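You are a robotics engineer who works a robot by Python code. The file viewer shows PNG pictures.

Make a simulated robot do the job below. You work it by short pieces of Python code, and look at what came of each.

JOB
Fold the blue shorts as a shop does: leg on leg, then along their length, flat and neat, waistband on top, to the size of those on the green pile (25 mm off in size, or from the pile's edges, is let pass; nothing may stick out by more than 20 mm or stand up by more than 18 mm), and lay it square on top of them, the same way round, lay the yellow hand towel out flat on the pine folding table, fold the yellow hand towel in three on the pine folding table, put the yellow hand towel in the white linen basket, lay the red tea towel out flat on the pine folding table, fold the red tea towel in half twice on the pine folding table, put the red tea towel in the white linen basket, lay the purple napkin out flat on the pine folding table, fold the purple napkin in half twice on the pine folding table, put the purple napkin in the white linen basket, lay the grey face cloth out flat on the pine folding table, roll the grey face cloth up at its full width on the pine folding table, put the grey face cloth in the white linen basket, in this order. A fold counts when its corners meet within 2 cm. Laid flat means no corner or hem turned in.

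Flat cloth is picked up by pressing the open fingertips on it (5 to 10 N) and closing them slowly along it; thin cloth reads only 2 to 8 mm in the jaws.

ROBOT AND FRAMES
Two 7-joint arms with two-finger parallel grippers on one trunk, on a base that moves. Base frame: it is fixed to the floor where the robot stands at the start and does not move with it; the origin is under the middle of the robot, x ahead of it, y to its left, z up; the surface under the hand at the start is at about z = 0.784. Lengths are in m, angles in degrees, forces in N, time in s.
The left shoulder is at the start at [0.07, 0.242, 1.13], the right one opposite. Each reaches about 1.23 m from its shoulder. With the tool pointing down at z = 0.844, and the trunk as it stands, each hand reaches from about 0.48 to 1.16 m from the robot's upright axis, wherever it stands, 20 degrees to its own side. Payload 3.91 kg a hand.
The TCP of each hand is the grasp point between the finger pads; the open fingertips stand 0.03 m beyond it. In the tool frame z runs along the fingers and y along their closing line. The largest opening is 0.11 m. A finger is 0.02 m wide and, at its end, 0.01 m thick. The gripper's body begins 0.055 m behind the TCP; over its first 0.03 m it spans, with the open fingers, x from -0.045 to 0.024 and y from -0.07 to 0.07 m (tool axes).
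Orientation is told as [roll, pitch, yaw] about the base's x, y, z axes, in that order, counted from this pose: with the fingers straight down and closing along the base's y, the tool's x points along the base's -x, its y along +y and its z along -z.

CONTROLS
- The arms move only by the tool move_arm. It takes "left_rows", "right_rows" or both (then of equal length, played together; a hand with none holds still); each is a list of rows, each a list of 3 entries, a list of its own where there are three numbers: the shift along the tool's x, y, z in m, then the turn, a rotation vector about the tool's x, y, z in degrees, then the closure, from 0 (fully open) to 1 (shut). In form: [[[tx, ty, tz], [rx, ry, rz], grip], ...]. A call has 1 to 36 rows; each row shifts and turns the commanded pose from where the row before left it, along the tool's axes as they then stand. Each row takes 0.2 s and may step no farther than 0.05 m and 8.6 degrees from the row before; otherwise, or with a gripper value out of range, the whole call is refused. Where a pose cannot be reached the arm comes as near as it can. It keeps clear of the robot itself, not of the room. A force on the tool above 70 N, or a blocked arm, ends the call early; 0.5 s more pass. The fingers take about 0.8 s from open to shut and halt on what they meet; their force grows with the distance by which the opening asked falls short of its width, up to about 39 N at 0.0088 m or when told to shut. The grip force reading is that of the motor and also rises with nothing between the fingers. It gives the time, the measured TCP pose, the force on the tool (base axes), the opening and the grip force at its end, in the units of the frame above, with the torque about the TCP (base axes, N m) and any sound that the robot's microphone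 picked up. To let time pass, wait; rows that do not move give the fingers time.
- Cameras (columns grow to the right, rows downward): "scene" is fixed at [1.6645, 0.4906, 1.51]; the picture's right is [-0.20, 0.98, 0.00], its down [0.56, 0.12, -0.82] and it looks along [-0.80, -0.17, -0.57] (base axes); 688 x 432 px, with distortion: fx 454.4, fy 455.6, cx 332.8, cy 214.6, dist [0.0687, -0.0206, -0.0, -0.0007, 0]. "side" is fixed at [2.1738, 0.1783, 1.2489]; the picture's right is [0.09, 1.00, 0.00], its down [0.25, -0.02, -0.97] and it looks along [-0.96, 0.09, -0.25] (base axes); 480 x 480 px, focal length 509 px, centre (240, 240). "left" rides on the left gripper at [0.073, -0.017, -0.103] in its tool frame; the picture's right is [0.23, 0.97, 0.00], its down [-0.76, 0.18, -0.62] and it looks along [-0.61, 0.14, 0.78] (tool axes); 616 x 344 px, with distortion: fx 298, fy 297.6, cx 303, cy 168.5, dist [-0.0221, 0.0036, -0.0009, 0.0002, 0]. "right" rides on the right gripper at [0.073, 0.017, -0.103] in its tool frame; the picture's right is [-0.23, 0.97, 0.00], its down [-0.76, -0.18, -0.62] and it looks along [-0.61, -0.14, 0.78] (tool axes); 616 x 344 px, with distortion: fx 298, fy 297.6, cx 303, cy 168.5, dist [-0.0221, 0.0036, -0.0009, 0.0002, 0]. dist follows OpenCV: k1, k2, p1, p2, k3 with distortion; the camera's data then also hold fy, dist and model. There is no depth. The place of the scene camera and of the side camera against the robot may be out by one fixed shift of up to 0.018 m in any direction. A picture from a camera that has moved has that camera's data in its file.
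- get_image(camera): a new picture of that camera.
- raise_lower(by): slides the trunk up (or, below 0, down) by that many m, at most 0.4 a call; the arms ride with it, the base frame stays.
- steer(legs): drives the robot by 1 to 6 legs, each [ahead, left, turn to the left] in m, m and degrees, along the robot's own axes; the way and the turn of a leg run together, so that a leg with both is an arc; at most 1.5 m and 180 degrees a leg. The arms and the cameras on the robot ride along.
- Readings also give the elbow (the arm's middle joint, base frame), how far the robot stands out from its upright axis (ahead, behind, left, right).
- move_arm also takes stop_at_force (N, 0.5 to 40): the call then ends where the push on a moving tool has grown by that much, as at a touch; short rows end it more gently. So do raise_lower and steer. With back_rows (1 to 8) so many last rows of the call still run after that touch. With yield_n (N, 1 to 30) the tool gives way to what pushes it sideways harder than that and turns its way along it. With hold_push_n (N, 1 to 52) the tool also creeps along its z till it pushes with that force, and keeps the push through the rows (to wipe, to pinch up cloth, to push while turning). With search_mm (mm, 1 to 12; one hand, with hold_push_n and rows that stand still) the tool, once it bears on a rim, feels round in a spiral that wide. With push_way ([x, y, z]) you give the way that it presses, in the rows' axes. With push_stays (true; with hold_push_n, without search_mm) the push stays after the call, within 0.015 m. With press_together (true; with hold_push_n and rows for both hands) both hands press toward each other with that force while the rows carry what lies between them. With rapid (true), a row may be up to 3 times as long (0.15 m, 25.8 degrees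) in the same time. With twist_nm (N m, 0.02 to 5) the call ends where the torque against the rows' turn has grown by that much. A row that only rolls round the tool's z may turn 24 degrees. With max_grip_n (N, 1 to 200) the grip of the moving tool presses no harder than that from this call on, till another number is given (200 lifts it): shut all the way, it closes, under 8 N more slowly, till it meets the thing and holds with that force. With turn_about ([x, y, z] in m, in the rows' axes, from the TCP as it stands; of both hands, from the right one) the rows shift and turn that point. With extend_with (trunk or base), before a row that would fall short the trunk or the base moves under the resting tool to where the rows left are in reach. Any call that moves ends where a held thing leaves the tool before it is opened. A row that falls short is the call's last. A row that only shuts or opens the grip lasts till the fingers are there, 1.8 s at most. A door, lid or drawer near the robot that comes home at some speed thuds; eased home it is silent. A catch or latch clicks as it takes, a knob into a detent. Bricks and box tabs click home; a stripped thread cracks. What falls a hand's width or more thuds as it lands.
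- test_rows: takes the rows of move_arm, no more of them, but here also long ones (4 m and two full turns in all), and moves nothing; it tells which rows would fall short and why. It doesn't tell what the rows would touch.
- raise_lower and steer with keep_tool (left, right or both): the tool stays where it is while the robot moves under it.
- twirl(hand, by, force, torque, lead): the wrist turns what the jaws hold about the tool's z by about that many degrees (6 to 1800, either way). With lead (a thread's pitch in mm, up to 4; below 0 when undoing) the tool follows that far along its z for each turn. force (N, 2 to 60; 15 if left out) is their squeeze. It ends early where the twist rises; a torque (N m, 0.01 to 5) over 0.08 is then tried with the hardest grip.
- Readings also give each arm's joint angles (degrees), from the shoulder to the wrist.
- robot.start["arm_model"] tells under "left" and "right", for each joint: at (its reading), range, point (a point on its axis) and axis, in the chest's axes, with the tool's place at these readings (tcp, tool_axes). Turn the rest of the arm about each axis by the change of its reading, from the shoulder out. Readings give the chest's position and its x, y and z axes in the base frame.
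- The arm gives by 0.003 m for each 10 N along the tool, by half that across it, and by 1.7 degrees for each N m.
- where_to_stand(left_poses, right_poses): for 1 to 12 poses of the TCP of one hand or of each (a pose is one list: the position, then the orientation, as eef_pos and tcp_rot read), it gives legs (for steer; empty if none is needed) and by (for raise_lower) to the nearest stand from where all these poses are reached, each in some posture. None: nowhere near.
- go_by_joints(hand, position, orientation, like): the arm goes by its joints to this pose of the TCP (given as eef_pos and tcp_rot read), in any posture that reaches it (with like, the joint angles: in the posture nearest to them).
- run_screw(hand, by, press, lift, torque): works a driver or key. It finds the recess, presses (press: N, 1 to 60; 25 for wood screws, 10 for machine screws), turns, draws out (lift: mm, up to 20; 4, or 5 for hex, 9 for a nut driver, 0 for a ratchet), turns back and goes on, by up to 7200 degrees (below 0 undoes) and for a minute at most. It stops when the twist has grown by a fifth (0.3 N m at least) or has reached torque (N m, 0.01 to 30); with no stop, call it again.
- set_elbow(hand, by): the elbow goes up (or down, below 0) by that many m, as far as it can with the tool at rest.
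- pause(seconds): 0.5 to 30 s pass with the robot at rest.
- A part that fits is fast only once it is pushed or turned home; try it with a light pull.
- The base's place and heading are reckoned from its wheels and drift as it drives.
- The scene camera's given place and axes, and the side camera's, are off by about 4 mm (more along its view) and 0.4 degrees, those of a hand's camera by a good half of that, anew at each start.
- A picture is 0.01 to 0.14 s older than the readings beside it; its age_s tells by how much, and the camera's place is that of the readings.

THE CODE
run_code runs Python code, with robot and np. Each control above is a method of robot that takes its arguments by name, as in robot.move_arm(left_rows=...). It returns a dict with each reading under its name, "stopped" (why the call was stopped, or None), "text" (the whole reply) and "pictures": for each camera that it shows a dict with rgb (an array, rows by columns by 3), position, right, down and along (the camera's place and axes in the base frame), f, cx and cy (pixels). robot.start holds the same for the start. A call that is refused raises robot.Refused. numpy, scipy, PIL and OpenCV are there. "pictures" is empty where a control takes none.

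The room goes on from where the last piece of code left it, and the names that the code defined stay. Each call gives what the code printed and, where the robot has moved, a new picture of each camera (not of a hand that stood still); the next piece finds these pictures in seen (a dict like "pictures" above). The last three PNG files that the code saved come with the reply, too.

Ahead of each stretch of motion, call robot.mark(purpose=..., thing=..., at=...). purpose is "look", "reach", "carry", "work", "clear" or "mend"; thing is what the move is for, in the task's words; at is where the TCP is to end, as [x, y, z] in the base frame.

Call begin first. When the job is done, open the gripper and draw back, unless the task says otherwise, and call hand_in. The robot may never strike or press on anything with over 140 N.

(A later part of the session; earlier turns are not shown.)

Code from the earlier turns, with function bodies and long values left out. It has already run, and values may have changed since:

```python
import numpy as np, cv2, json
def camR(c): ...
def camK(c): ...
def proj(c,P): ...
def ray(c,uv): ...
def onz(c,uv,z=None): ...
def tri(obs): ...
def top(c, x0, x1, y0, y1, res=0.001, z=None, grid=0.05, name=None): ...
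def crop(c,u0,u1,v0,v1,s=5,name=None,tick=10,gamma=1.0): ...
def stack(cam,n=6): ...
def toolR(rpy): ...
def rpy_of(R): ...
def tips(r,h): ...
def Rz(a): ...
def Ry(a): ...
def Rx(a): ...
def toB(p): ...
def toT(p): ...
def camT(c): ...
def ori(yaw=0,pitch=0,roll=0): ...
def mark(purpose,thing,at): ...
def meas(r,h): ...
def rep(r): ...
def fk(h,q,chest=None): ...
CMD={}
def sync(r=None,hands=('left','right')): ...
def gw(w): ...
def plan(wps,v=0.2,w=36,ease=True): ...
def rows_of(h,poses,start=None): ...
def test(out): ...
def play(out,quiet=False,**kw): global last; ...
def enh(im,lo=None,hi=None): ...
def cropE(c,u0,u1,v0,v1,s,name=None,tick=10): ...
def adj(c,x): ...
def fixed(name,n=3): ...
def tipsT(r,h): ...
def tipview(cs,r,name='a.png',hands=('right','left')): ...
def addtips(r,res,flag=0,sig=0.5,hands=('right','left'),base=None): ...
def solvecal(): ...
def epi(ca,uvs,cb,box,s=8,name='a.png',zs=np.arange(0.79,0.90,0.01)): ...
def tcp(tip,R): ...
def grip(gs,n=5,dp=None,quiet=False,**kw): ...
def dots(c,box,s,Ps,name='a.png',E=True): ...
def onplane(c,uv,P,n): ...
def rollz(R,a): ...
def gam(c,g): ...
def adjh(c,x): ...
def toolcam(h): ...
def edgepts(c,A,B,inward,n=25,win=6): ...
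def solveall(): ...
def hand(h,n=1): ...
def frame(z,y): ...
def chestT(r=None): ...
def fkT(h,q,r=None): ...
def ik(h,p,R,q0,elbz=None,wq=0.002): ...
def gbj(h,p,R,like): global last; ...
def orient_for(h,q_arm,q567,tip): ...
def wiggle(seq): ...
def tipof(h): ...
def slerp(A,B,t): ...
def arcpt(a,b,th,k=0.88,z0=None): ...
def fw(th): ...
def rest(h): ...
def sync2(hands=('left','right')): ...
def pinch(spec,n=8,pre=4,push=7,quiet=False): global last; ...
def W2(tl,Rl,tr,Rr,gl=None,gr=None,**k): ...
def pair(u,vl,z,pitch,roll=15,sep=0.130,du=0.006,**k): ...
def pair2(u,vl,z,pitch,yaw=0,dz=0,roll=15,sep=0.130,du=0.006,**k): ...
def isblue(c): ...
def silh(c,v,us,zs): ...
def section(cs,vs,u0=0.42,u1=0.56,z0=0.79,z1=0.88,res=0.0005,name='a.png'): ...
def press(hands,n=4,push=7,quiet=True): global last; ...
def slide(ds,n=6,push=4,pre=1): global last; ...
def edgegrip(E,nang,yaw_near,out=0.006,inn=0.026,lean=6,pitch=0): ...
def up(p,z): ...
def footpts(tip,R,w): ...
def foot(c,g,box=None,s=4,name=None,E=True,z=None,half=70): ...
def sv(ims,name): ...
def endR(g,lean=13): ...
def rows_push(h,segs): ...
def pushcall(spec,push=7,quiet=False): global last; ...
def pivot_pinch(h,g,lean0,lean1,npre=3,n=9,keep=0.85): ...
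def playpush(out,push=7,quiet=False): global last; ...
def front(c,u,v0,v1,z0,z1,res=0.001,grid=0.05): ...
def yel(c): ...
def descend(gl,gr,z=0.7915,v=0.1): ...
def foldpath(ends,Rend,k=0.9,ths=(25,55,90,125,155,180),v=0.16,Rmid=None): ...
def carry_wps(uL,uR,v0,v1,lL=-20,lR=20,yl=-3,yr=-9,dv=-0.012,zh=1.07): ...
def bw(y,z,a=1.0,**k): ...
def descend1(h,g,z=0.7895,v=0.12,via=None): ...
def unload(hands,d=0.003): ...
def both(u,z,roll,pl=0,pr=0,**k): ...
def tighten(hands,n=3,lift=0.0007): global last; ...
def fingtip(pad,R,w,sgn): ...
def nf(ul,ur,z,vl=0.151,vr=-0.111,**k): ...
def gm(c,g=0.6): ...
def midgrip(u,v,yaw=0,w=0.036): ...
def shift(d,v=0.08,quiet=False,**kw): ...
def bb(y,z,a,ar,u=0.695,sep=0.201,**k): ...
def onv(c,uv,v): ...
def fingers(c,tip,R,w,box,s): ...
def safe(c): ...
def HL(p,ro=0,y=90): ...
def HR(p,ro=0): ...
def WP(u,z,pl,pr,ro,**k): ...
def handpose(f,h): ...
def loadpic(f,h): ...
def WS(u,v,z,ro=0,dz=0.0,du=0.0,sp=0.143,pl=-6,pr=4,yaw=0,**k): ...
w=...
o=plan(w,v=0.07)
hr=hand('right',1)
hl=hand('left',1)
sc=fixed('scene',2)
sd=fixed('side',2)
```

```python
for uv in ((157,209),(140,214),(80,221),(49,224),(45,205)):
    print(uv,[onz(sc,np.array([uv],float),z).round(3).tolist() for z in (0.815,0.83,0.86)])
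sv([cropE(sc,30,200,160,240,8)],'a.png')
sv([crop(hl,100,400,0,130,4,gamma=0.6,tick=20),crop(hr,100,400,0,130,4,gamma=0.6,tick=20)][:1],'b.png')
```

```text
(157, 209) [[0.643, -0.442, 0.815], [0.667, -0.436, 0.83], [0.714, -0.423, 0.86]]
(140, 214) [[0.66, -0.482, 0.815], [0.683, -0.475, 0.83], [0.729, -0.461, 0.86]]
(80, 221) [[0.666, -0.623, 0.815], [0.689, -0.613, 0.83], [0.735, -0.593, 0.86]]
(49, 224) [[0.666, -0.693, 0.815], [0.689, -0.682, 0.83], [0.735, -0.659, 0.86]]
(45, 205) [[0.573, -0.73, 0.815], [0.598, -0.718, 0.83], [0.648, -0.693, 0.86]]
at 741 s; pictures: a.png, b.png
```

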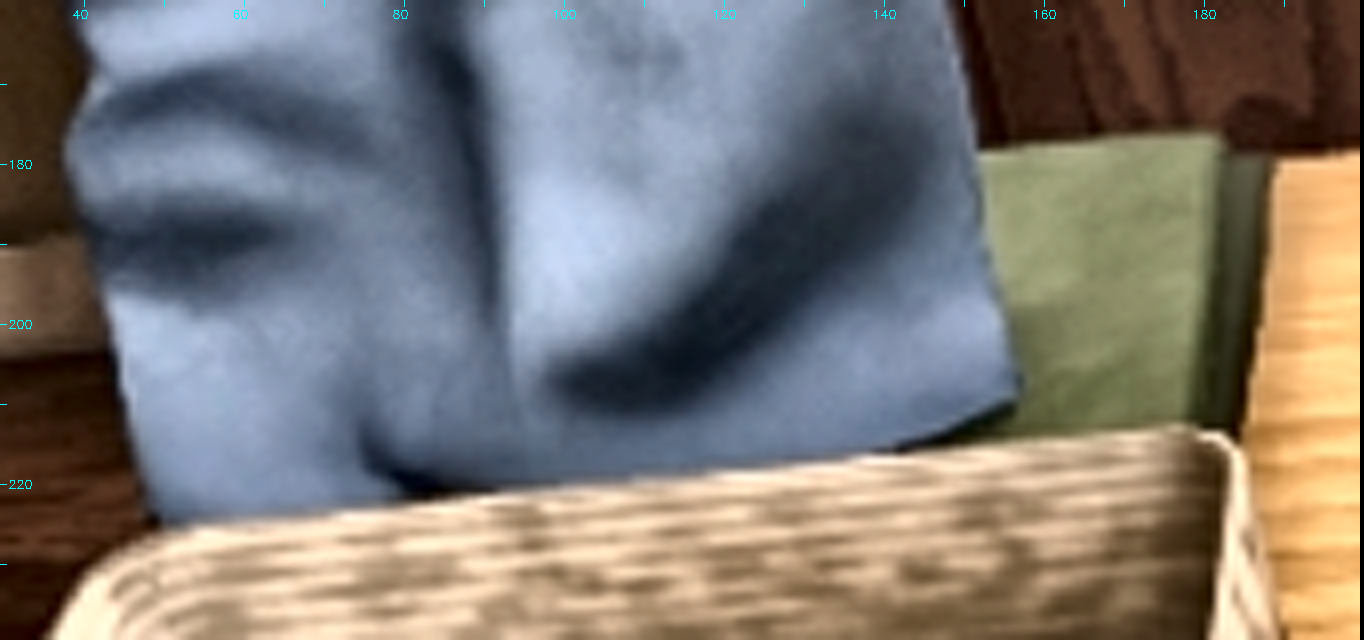

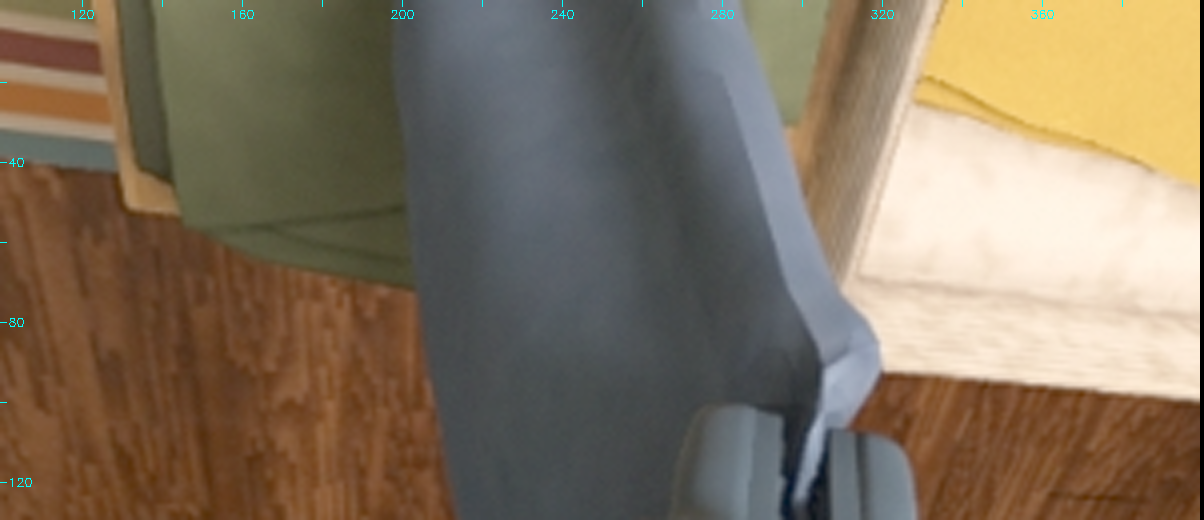

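```python
w=[WS(0.575,-0.405,1.205,15),WS(0.535,-0.398,1.135,12)]
o=plan(w,v=0.07); print(len(o['left']),test(o)[:600])
mark('carry','blue shorts',tcp([0.535,-0.541,1.135],ori(-90,4,12)))
r=play(o)
hr=hand('right',1); hl=hand('left',1); sc=fixed('scene',2); sd=fixed('side',2)
sv([cropE(sc,20,220,60,240,5),cropE(sd,0,130,100,280,5)],'a.png')
sv([enh(top(hl,0.43,0.80,-0.75,-0.34,0.0006,z=0.818,grid=0.02)),enh(top(hr,0.43,0.80,-0.75,-0.34,0.0006,z=0.818,grid=0.02))],'b.png')
```

```text
12 every row is in reach
t 743.9 stopped: None
L [ 0.5294 -0.3954  1.1633] ypr [-89.8  -5.6  12. ] F [-1.2 -1.8 -1.6] w 0.0041 g 34.9 q [106, -2, -99, 104, 90, -74, 17] elb [0.57 0.11 1.45]
R [ 0.5263 -0.5429  1.1609] ypr [-90.3   3.9  12.2] F [-0.1 -0.3 -1.9] w 0.0073 g 28.2 q [93, 89, -88, 131, -92, 82, -46] elb [ 0.11 -0.86  1.31]
chest [-0.025 -0.084  1.309]
  > left joints allow a turn about the tool's z of: [190.0, -150.0]
  > right joints allow a turn about the tool's z of: [220.0, -120.0]
  > stops so far: 2
  ! off right [-0.0024  0.0002 -0.0034] 0.4
at 745 s; pictures: scene, right, left, side, a.png, b.png
```

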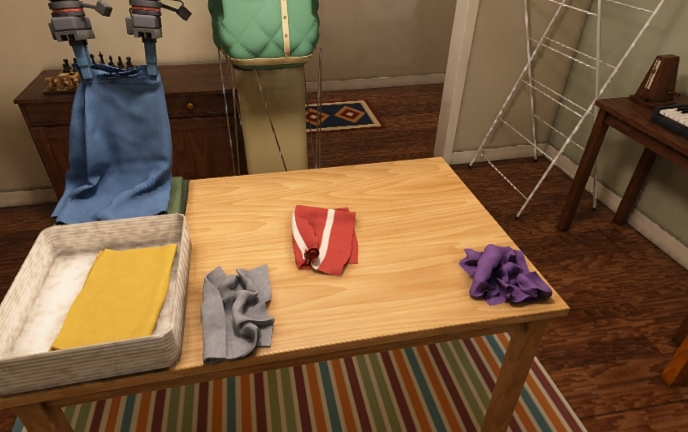

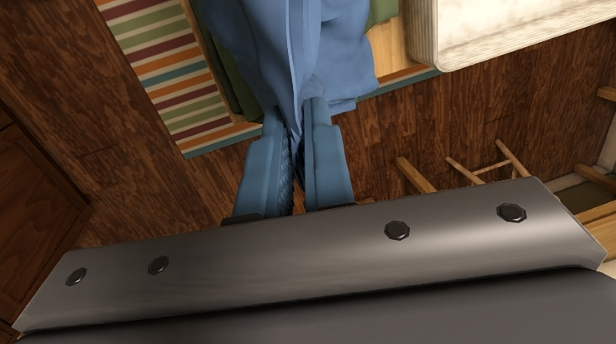

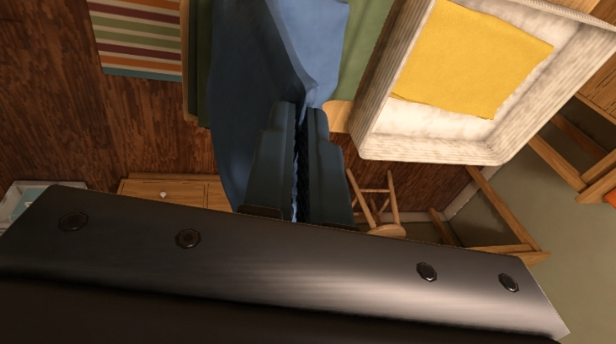

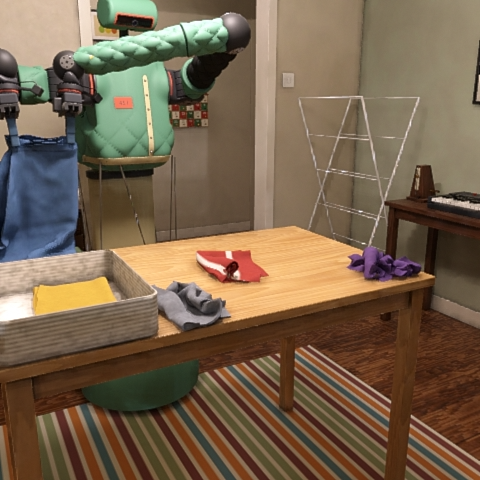

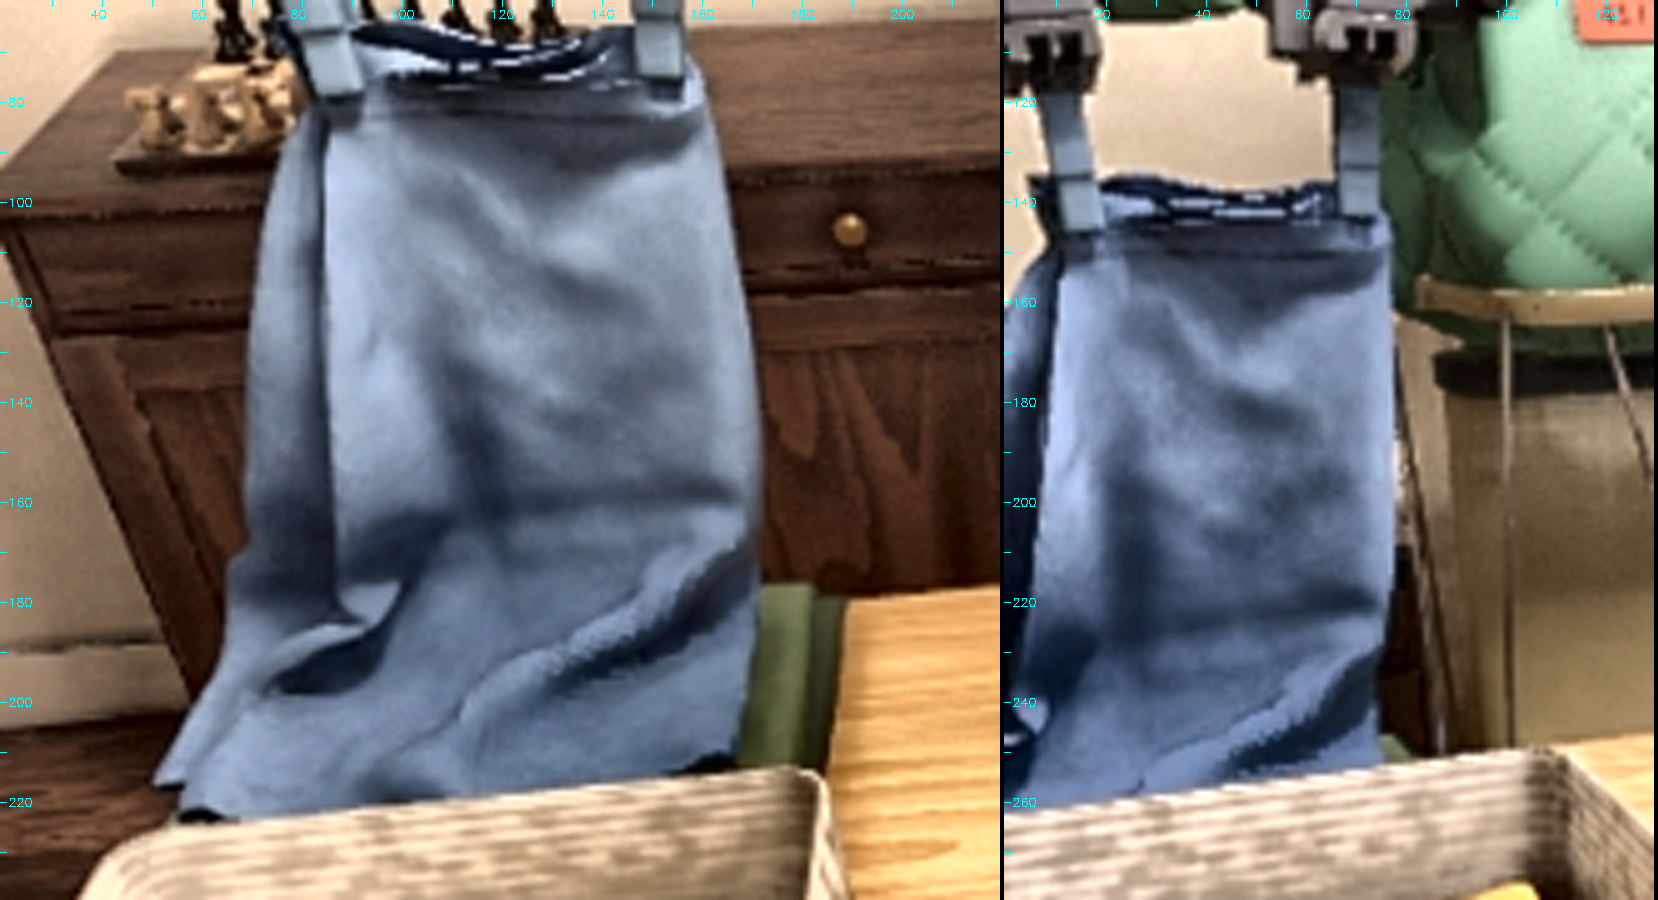

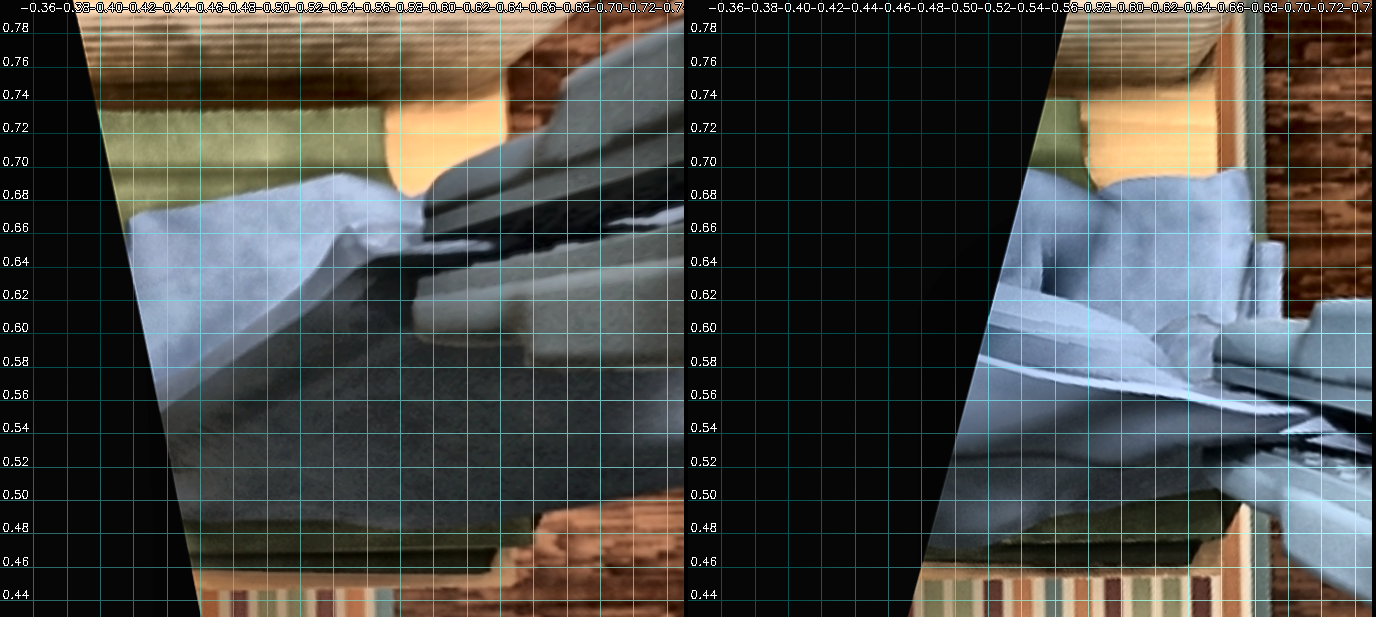

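```python
for u_,z_,ro in((0.42,1.12,-10),(0.40,1.09,-15)):
    w=[WS(0.47,-0.402,1.15,0),WS(u_,-0.41,z_,ro)]
    o=plan(w,v=0.07); print(len(o['left']),test(o)[:600])
```

```text
10 every row is in reach
12 every row is in reach
at 745 s; pictures: scene, side
```

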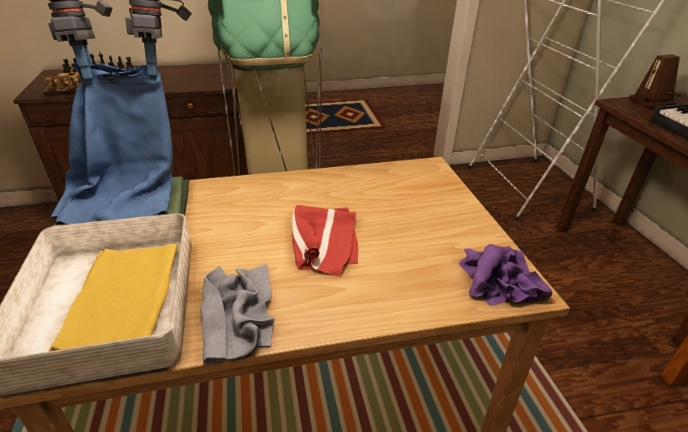

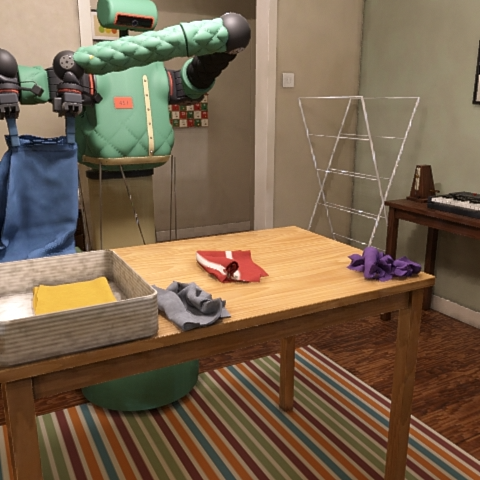

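```python
w=[WS(0.48,-0.402,1.14,0,du=-0.005),WS(0.425,-0.412,1.095,-15,du=-0.018,dz=0.004)]
o=plan(w,v=0.07); print(len(o['left']),test(o)[:600])
mark('work','blue shorts',tcp([0.407,-0.555,1.099],ori(-90,4,-15)))
r=play(o)
hr=hand('right',1); hl=hand('left',1); sc=fixed('scene',2); sd=fixed('side',2)
sv([cropE(sc,20,220,60,240,5),cropE(sd,0,130,100,280,5)],'a.png')
sv([enh(top(hl,0.43,0.80,-0.75,-0.34,0.0006,z=0.818,grid=0.02)),enh(top(hr,0.43,0.80,-0.75,-0.34,0.0006,z=0.818,grid=0.02))],'b.png')
```

```text
11 every row is in reach
t 747.5 stopped: None
L [ 0.4332 -0.4096  1.1251] ypr [-90.3  -5.7 -14.9] F [ 0.  -0.2 -1.5] w 0.0041 g 34.1 q [95, -3, -95, 103, 108, -75, 12] elb [0.59 0.1  1.35]
R [ 0.4132 -0.5564  1.126 ] ypr [-90.2   4.1 -14.7] F [-0.6  0.9 -1.8] w 0.0071 g 28.0 q [88, 92, -88, 133, -77, 98, -49] elb [ 0.07 -0.86  1.31]
chest [-0.025 -0.084  1.308]
  > left joints allow a turn about the tool's z of: [180.0, -190.0]
  > right joints allow a turn about the tool's z of: [220.0, -120.0]
  > stops so far: 2
  ! off right [-0.0015  0.0007 -0.0019] 0.4
at 748 s; pictures: scene, right, left, side, a.png, b.png
```

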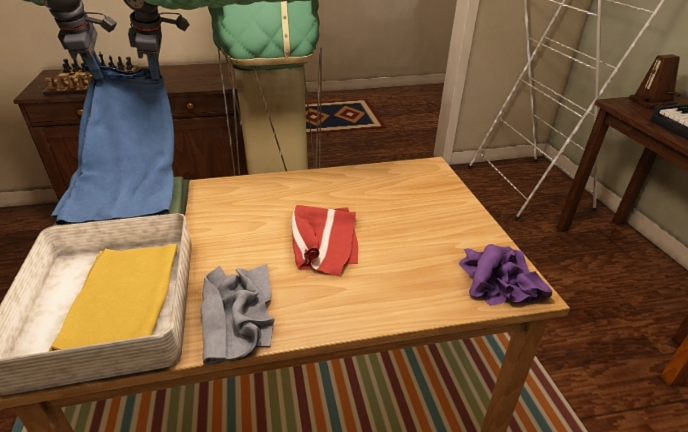

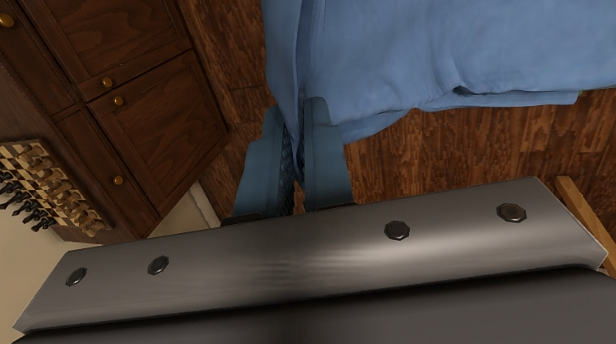

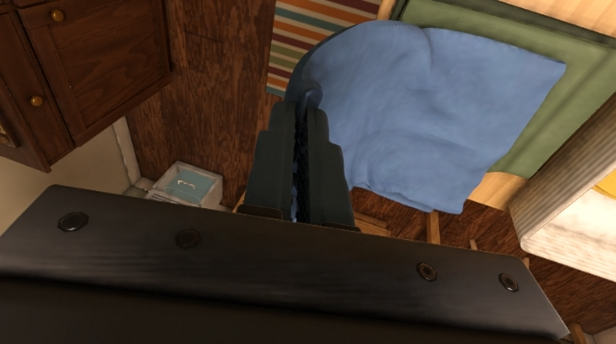

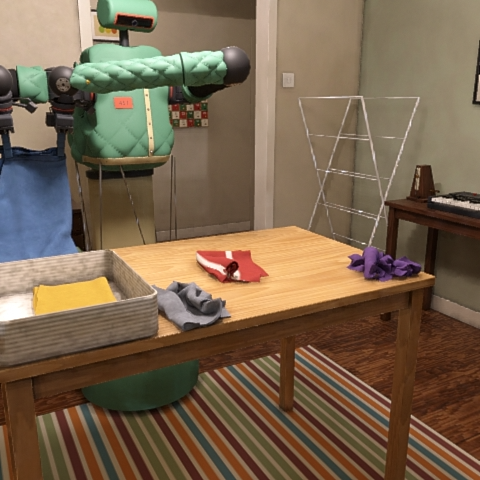

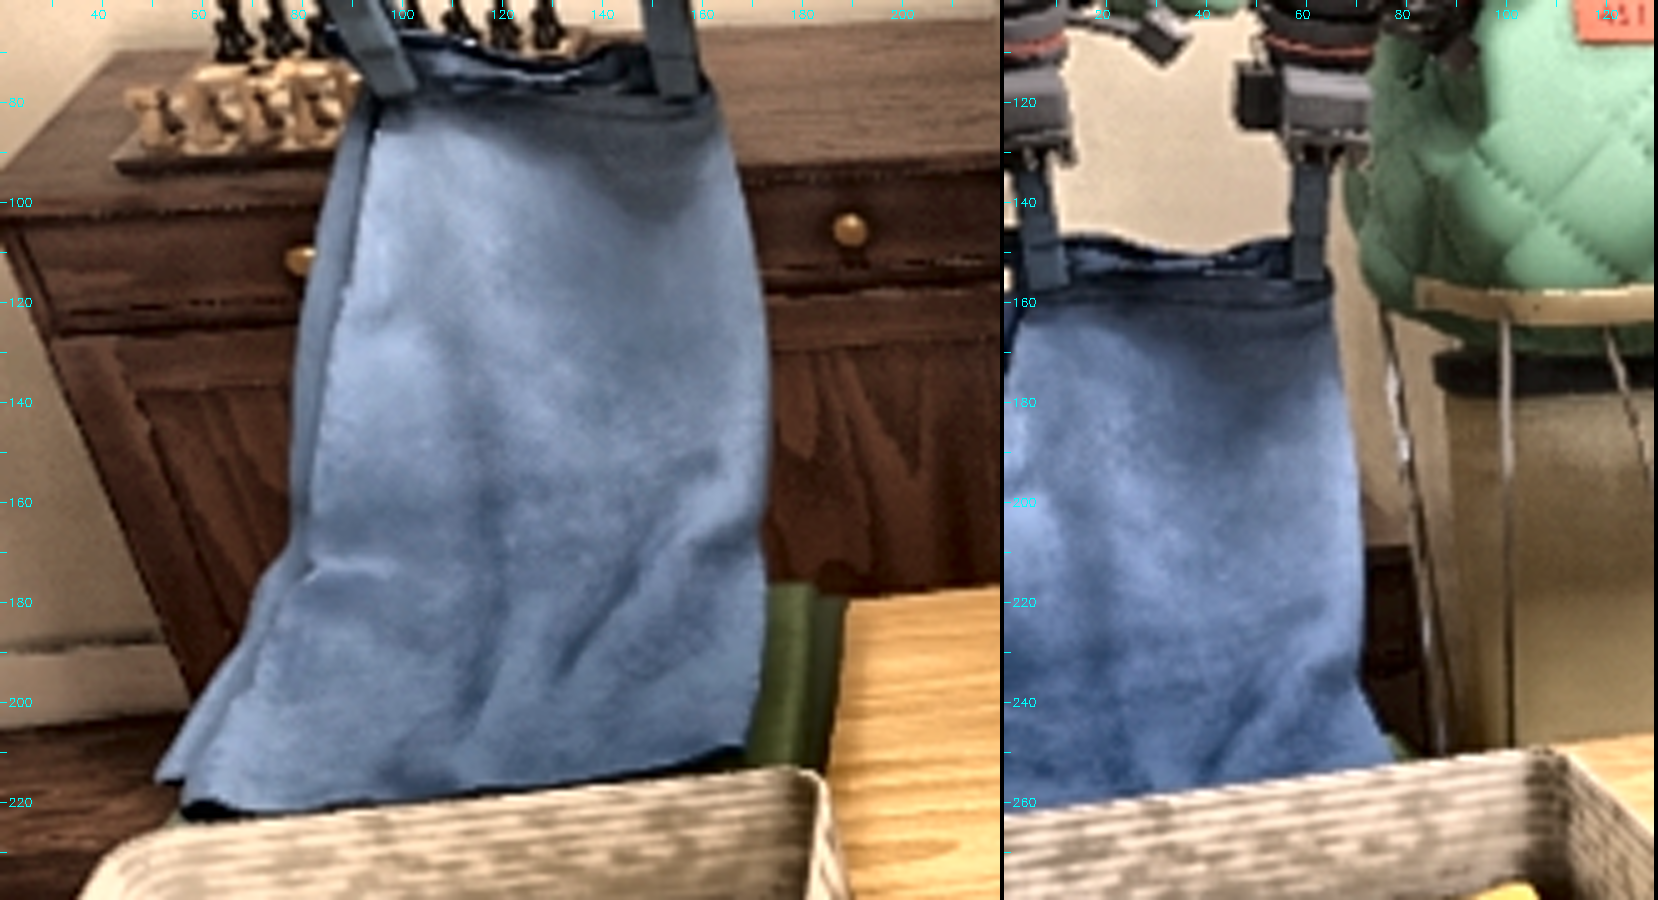

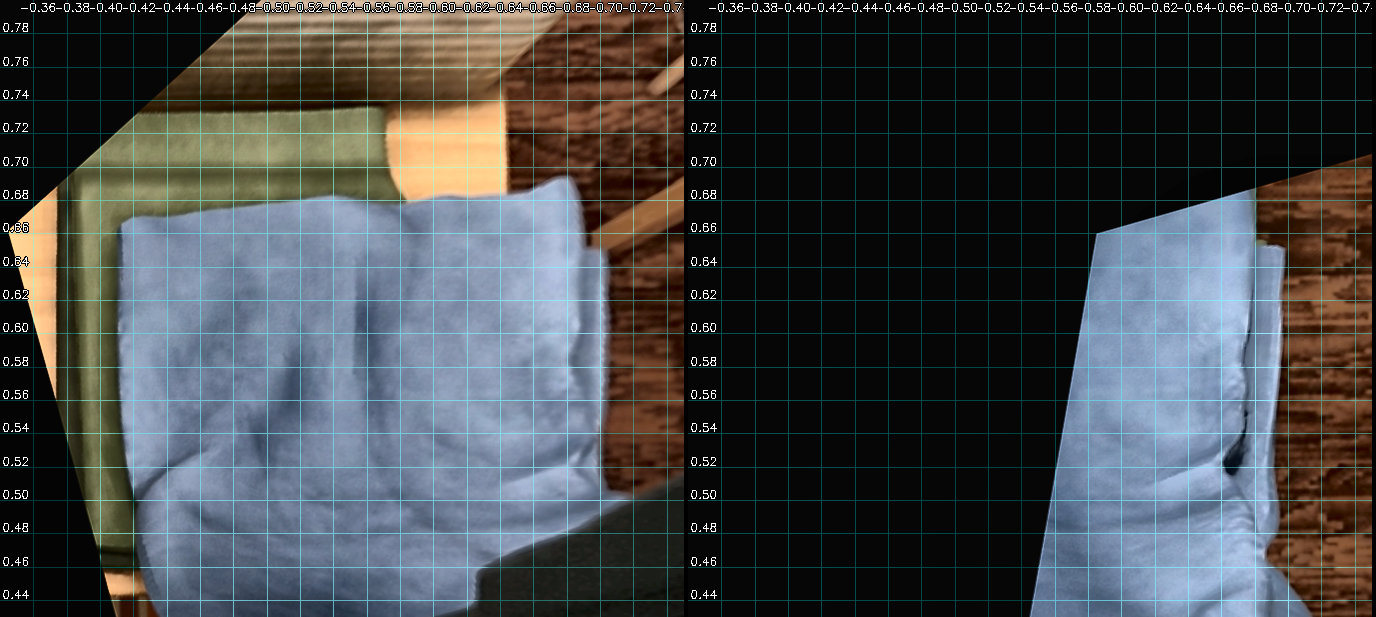

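```python
w=[WS(0.45,-0.398,1.065,-10,du=-0.012,dz=0.003,sp=0.145),WS(0.525,-0.392,1.035,-3,du=-0.005,sp=0.145),WS(0.62,-0.396,0.965,0,sp=0.145),WS(0.685,-0.402,0.875,-3,sp=0.146,du=0.002)]
o=plan(w,v=0.09); print(len(o['left']),test(o)[:600])
mark('work','blue shorts',tcp([0.687,-0.548,0.875],ori(-90,4,-3)))
r=play(o)
hr=hand('right',1); hl=hand('left',1); sc=fixed('scene',2); sd=fixed('side',2)
sv([cropE(sc,30,220,140,240,7)],'a.png')
sv([enh(top(hl,0.43,0.80,-0.75,-0.34,0.0006,z=0.825,grid=0.02)),enh(top(hr,0.43,0.80,-0.75,-0.34,0.0006,z=0.825,grid=0.02))],'b.png')
```

```text
22 every row is in reach
t 753.0 stopped: None
L [ 0.6856 -0.3971  0.9054] ypr [-90.   -5.9  -3.3] F [ 0.2 -0.9  0.1] w 0.0041 g 34.4 q [84, -4, -107, 75, 94, -67, -12] elb [0.59 0.09 1.24]
R [ 0.688  -0.5513  0.9004] ypr [-90.    4.4  -2.8] F [-1.3  1.4 -0.5] w 0.0072 g 27.7 q [82, 67, -103, 100, -92, 70, -56] elb [ 0.3  -0.8   1.26]
chest [-0.023 -0.084  1.309]
  > left joints allow a turn about the tool's z of: [160.0, -180.0]
  > right joints allow a turn about the tool's z of: [220.0, -110.0]
  > stops so far: 2
  ! off right [-0.0006 -0.0012 -0.0045] 0.4
at 753 s; pictures: scene, right, left, side, a.png, b.png
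```

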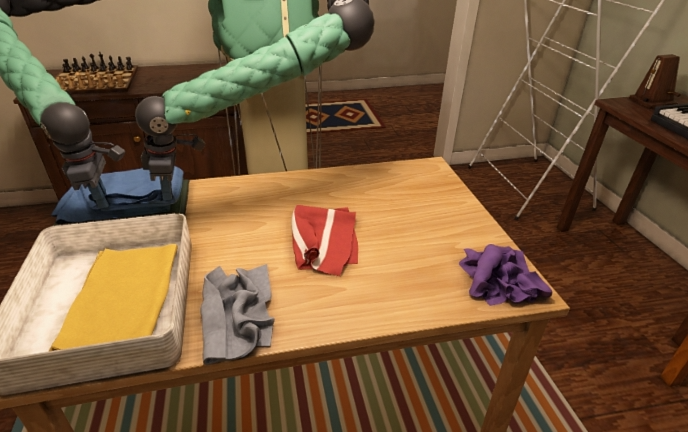

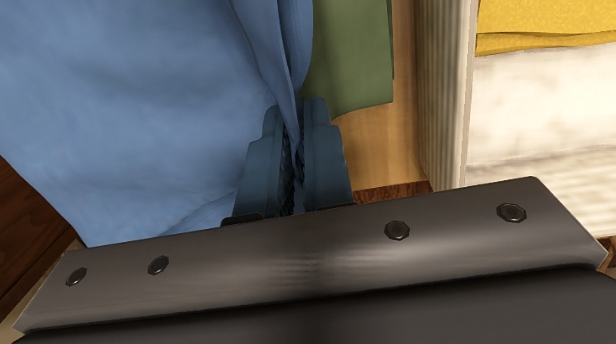

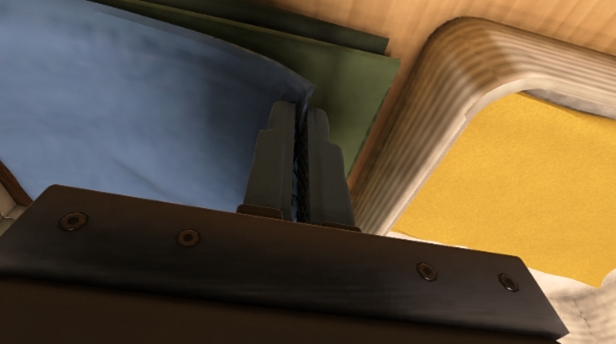

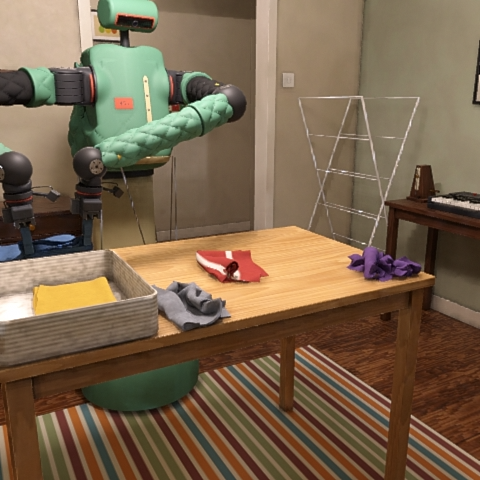

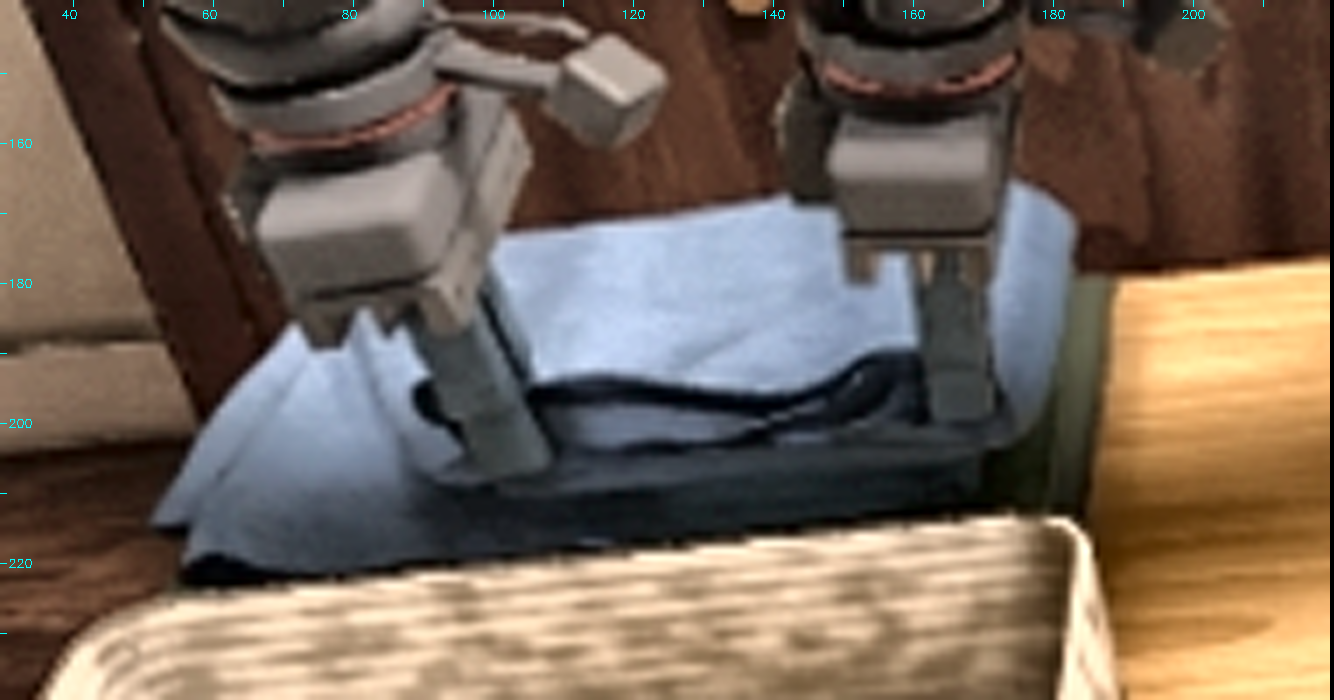

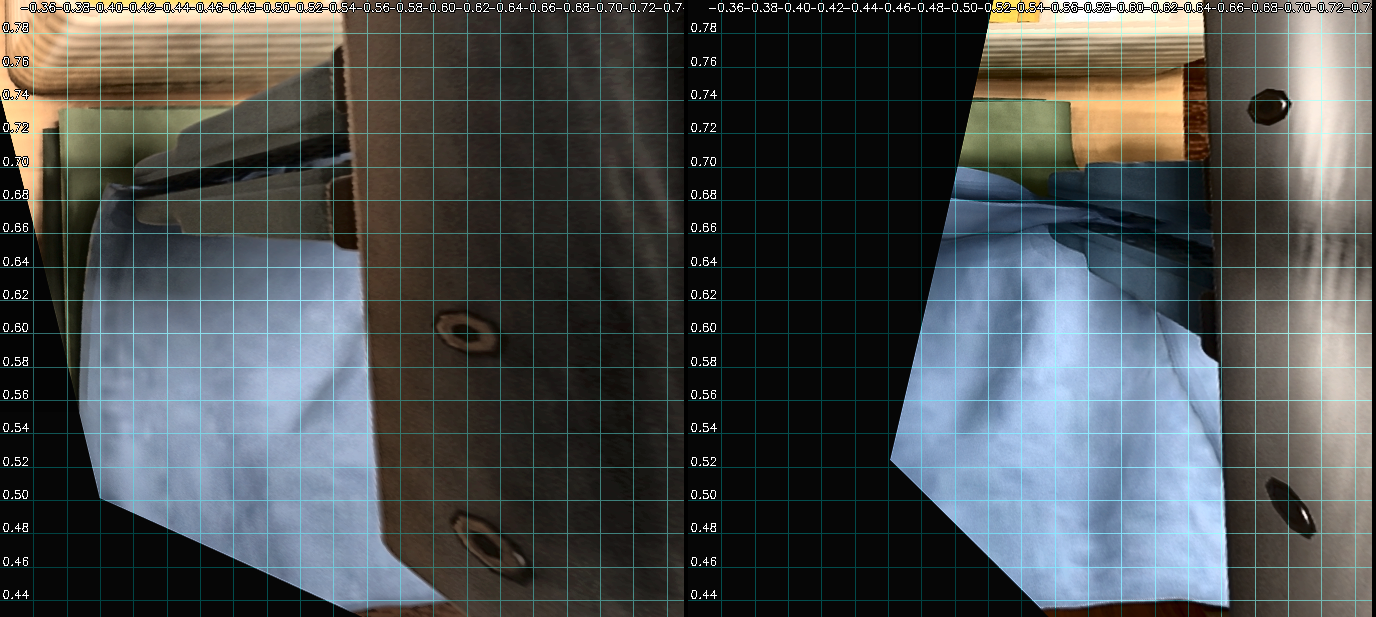

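```python
w=[WS(0.703,-0.403,0.845,-7,sp=0.146,du=0.003,dz=0.003),WS(0.708,-0.404,0.823,-10,sp=0.146,du=0.004,dz=0.004)]
o=plan(w,v=0.06); print(len(o['left']),test(o)[:600])
mark('work','blue shorts',tcp([0.712,-0.55,0.827],ori(-90,4,-10)))
r=play(o)
hr=hand('right',1); hl=hand('left',1); sc=fixed('scene',2); sd=fixed('side',2)
sv([cropE(sc,30,220,140,240,7)],'a.png')
sv([enh(top(hl,0.43,0.80,-0.75,-0.34,0.0006,z=0.825,grid=0.02)),enh(top(hr,0.43,0.80,-0.75,-0.34,0.0006,z=0.825,grid=0.02))],'b.png')
```

```text
6 every row is in reach
t 754.7 stopped: None
L [ 0.713  -0.4003  0.8534] ypr [-90.1  -5.8 -10.5] F [ 1.2 -1.8  4.2] w 0.0041 g 34.5 q [78, -7, -106, 63, 99, -70, -23] elb [0.57 0.07 1.19]
R [ 0.7165 -0.5532  0.8541] ypr [-90.2   4.2  -9.7] F [1.5 1.4 5.2] w 0.0072 g 28.9 q [78, 60, -104, 90, -87, 73, -61] elb [ 0.35 -0.77  1.24]
chest [-0.022 -0.083  1.312]
  > left joints allow a turn about the tool's z of: [150.0, -200.0]
  > right joints allow a turn about the tool's z of: [230.0, -110.0]
  > stops so far: 2
  ! off right [-0.0007 -0.0011 -0.0024] 0.4
at 755 s; pictures: scene, right, left, side, a.png, b.png
```

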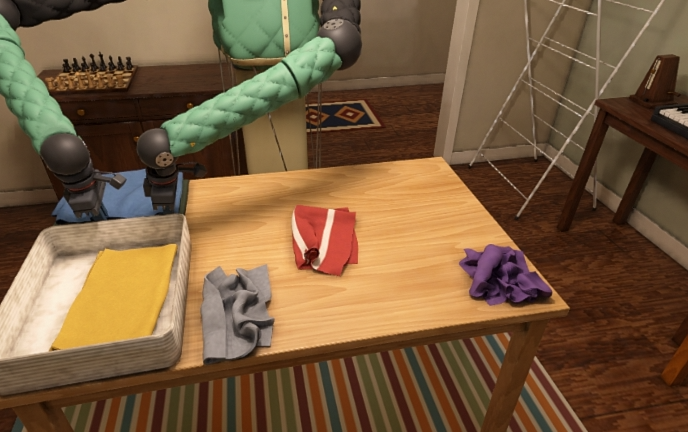

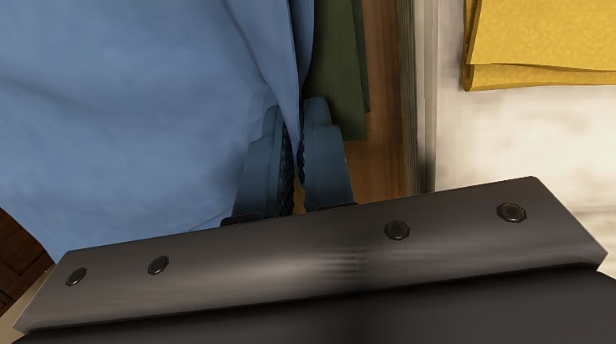

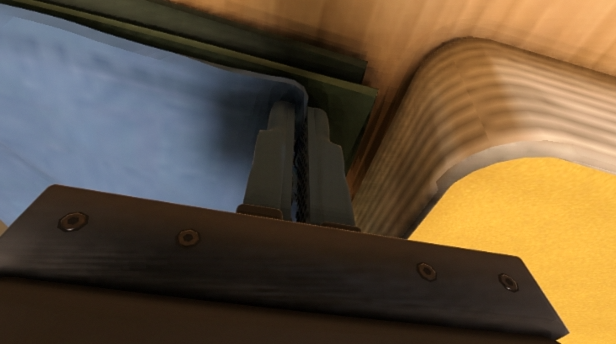

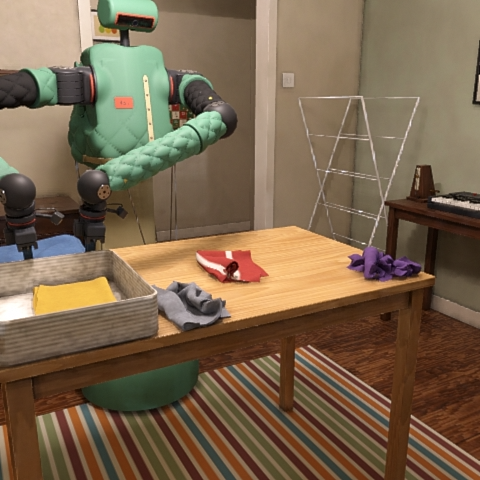

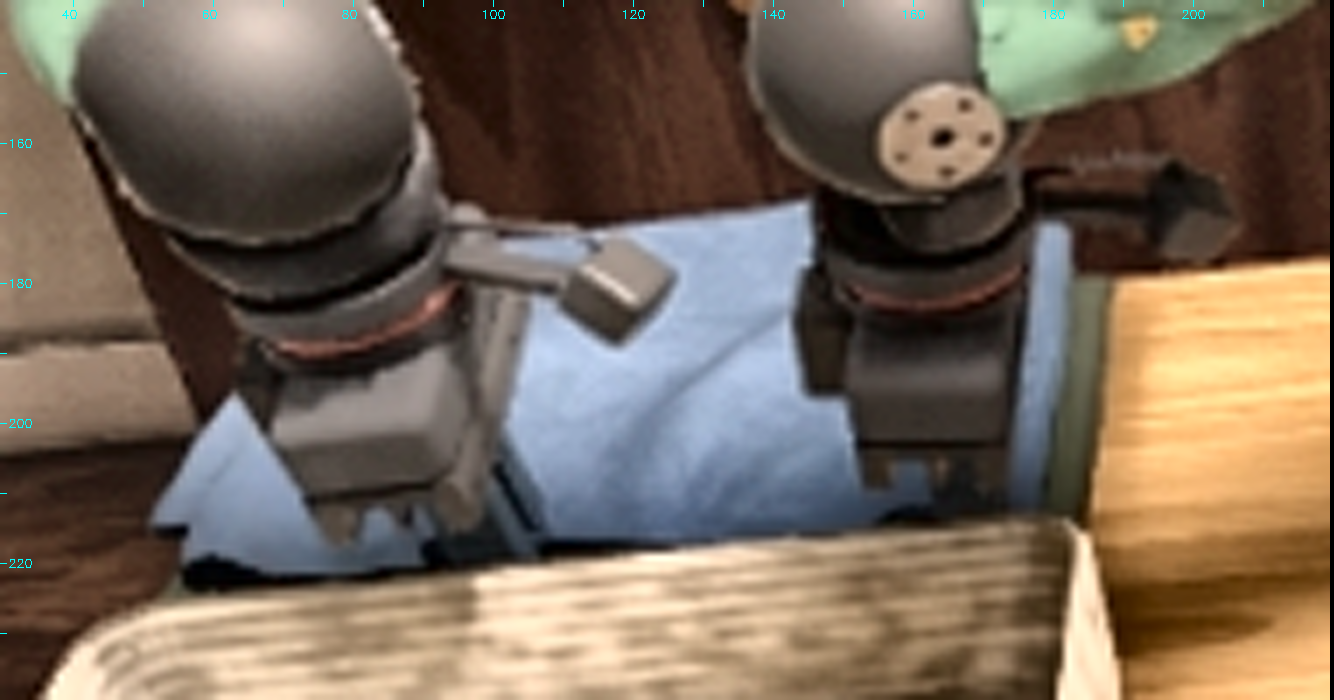

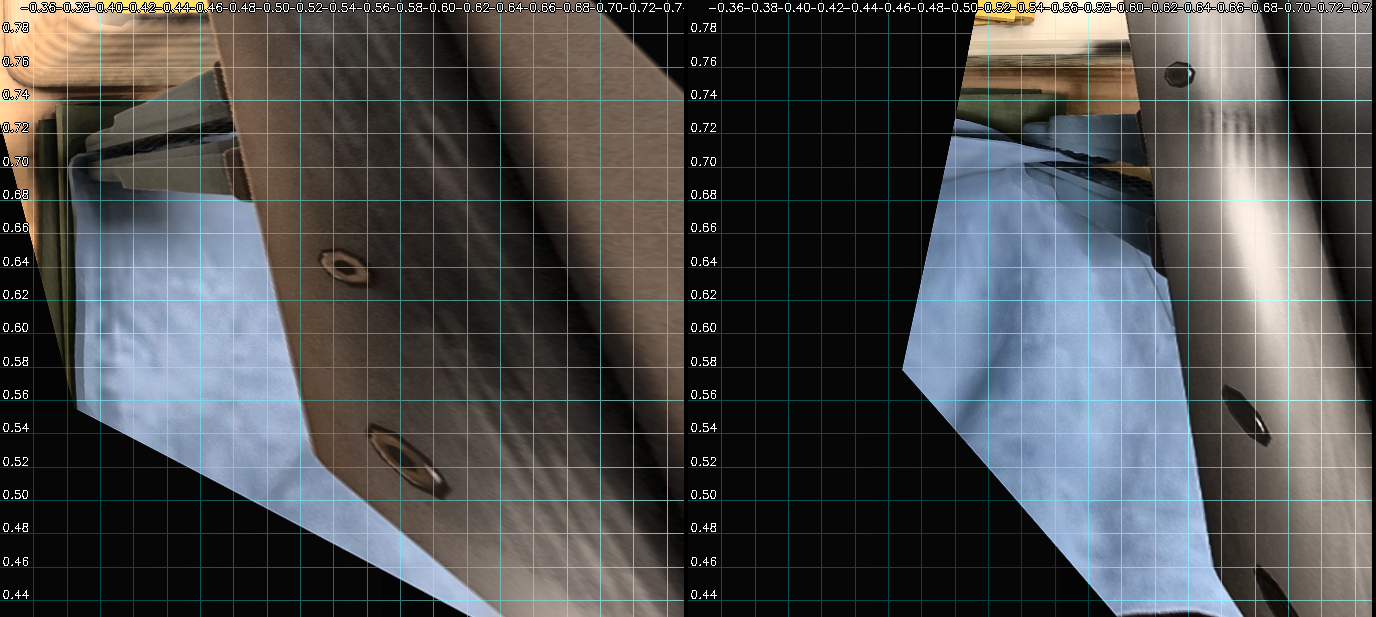

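```python
RL=CMD['left'][1]; RR=CMD['right'][1]; tl=tipof('left'); tr=tipof('right')
w=[W2(tl+[0.010,0,0.004],RL,tr+[0.009,0,0.004],RR,gw(0.026),gw(0.026),n=3),
   W2(tl+[0.014,0,0.035],RL,tr+[0.012,0,0.035],RR,gw(0.028),gw(0.028)),
   W2([0.70,-0.39,0.93],ori(-90,-4,-3),[0.70,-0.55,0.93],ori(-90,3,-3),gw(0.05),gw(0.05)),
   W2([0.60,-0.34,1.03],ori(-90,8,0),[0.59,-0.56,1.03],ori(-90,12,0),gw(0.09),gw(0.09))]
o=plan(w,v=0.12); print(len(o['left']),test(o)[:600])
mark('clear','blue shorts',tcp([0.59,-0.56,1.03],ori(-90,12,0)))
r=play(o)
hr=hand('right',2); hl=hand('left',2); sc=fixed('scene',3); sd=fixed('side',3)
sv([cropE(sc,30,220,150,240,7),cropE(sd,0,120,220,275,5)],'a.png')
sv([enh(top(hl,0.43,0.80,-0.75,-0.34,0.0006,z=0.828,grid=0.02)),enh(top(hr,0.43,0.80,-0.75,-0.34,0.0006,z=0.828,grid=0.02))],'b.png')
```

```text
15 every row is in reach
t 758.9 stopped: None
L [ 0.6003 -0.3427  1.0598] ypr [-90.    8.3  -0.4] F [-1.4  1.2  0.6] w 0.0899 g 0.1 q [98, -2, -106, 93, 99, -81, 2] elb [0.59 0.12 1.38]
R [ 0.5876 -0.5664  1.0551] ypr [-90.2  12.2   0. ] F [ 0.8 -0.9 -0.1] w 0.0895 g 0.2 q [88, 82, -96, 116, -84, 76, -57] elb [ 0.17 -0.85  1.31]
chest [-0.024 -0.084  1.313]
  > left joints allow a turn about the tool's z of: [170.0, -180.0]
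  > right joints allow a turn about the tool's z of: [230.0, -110.0]
  > stops so far: 2
  ! off right [-0.0024 -0.0002 -0.0042] 0.3
at 759 s; pictures: scene, right, left, side, a.png, b.png
```

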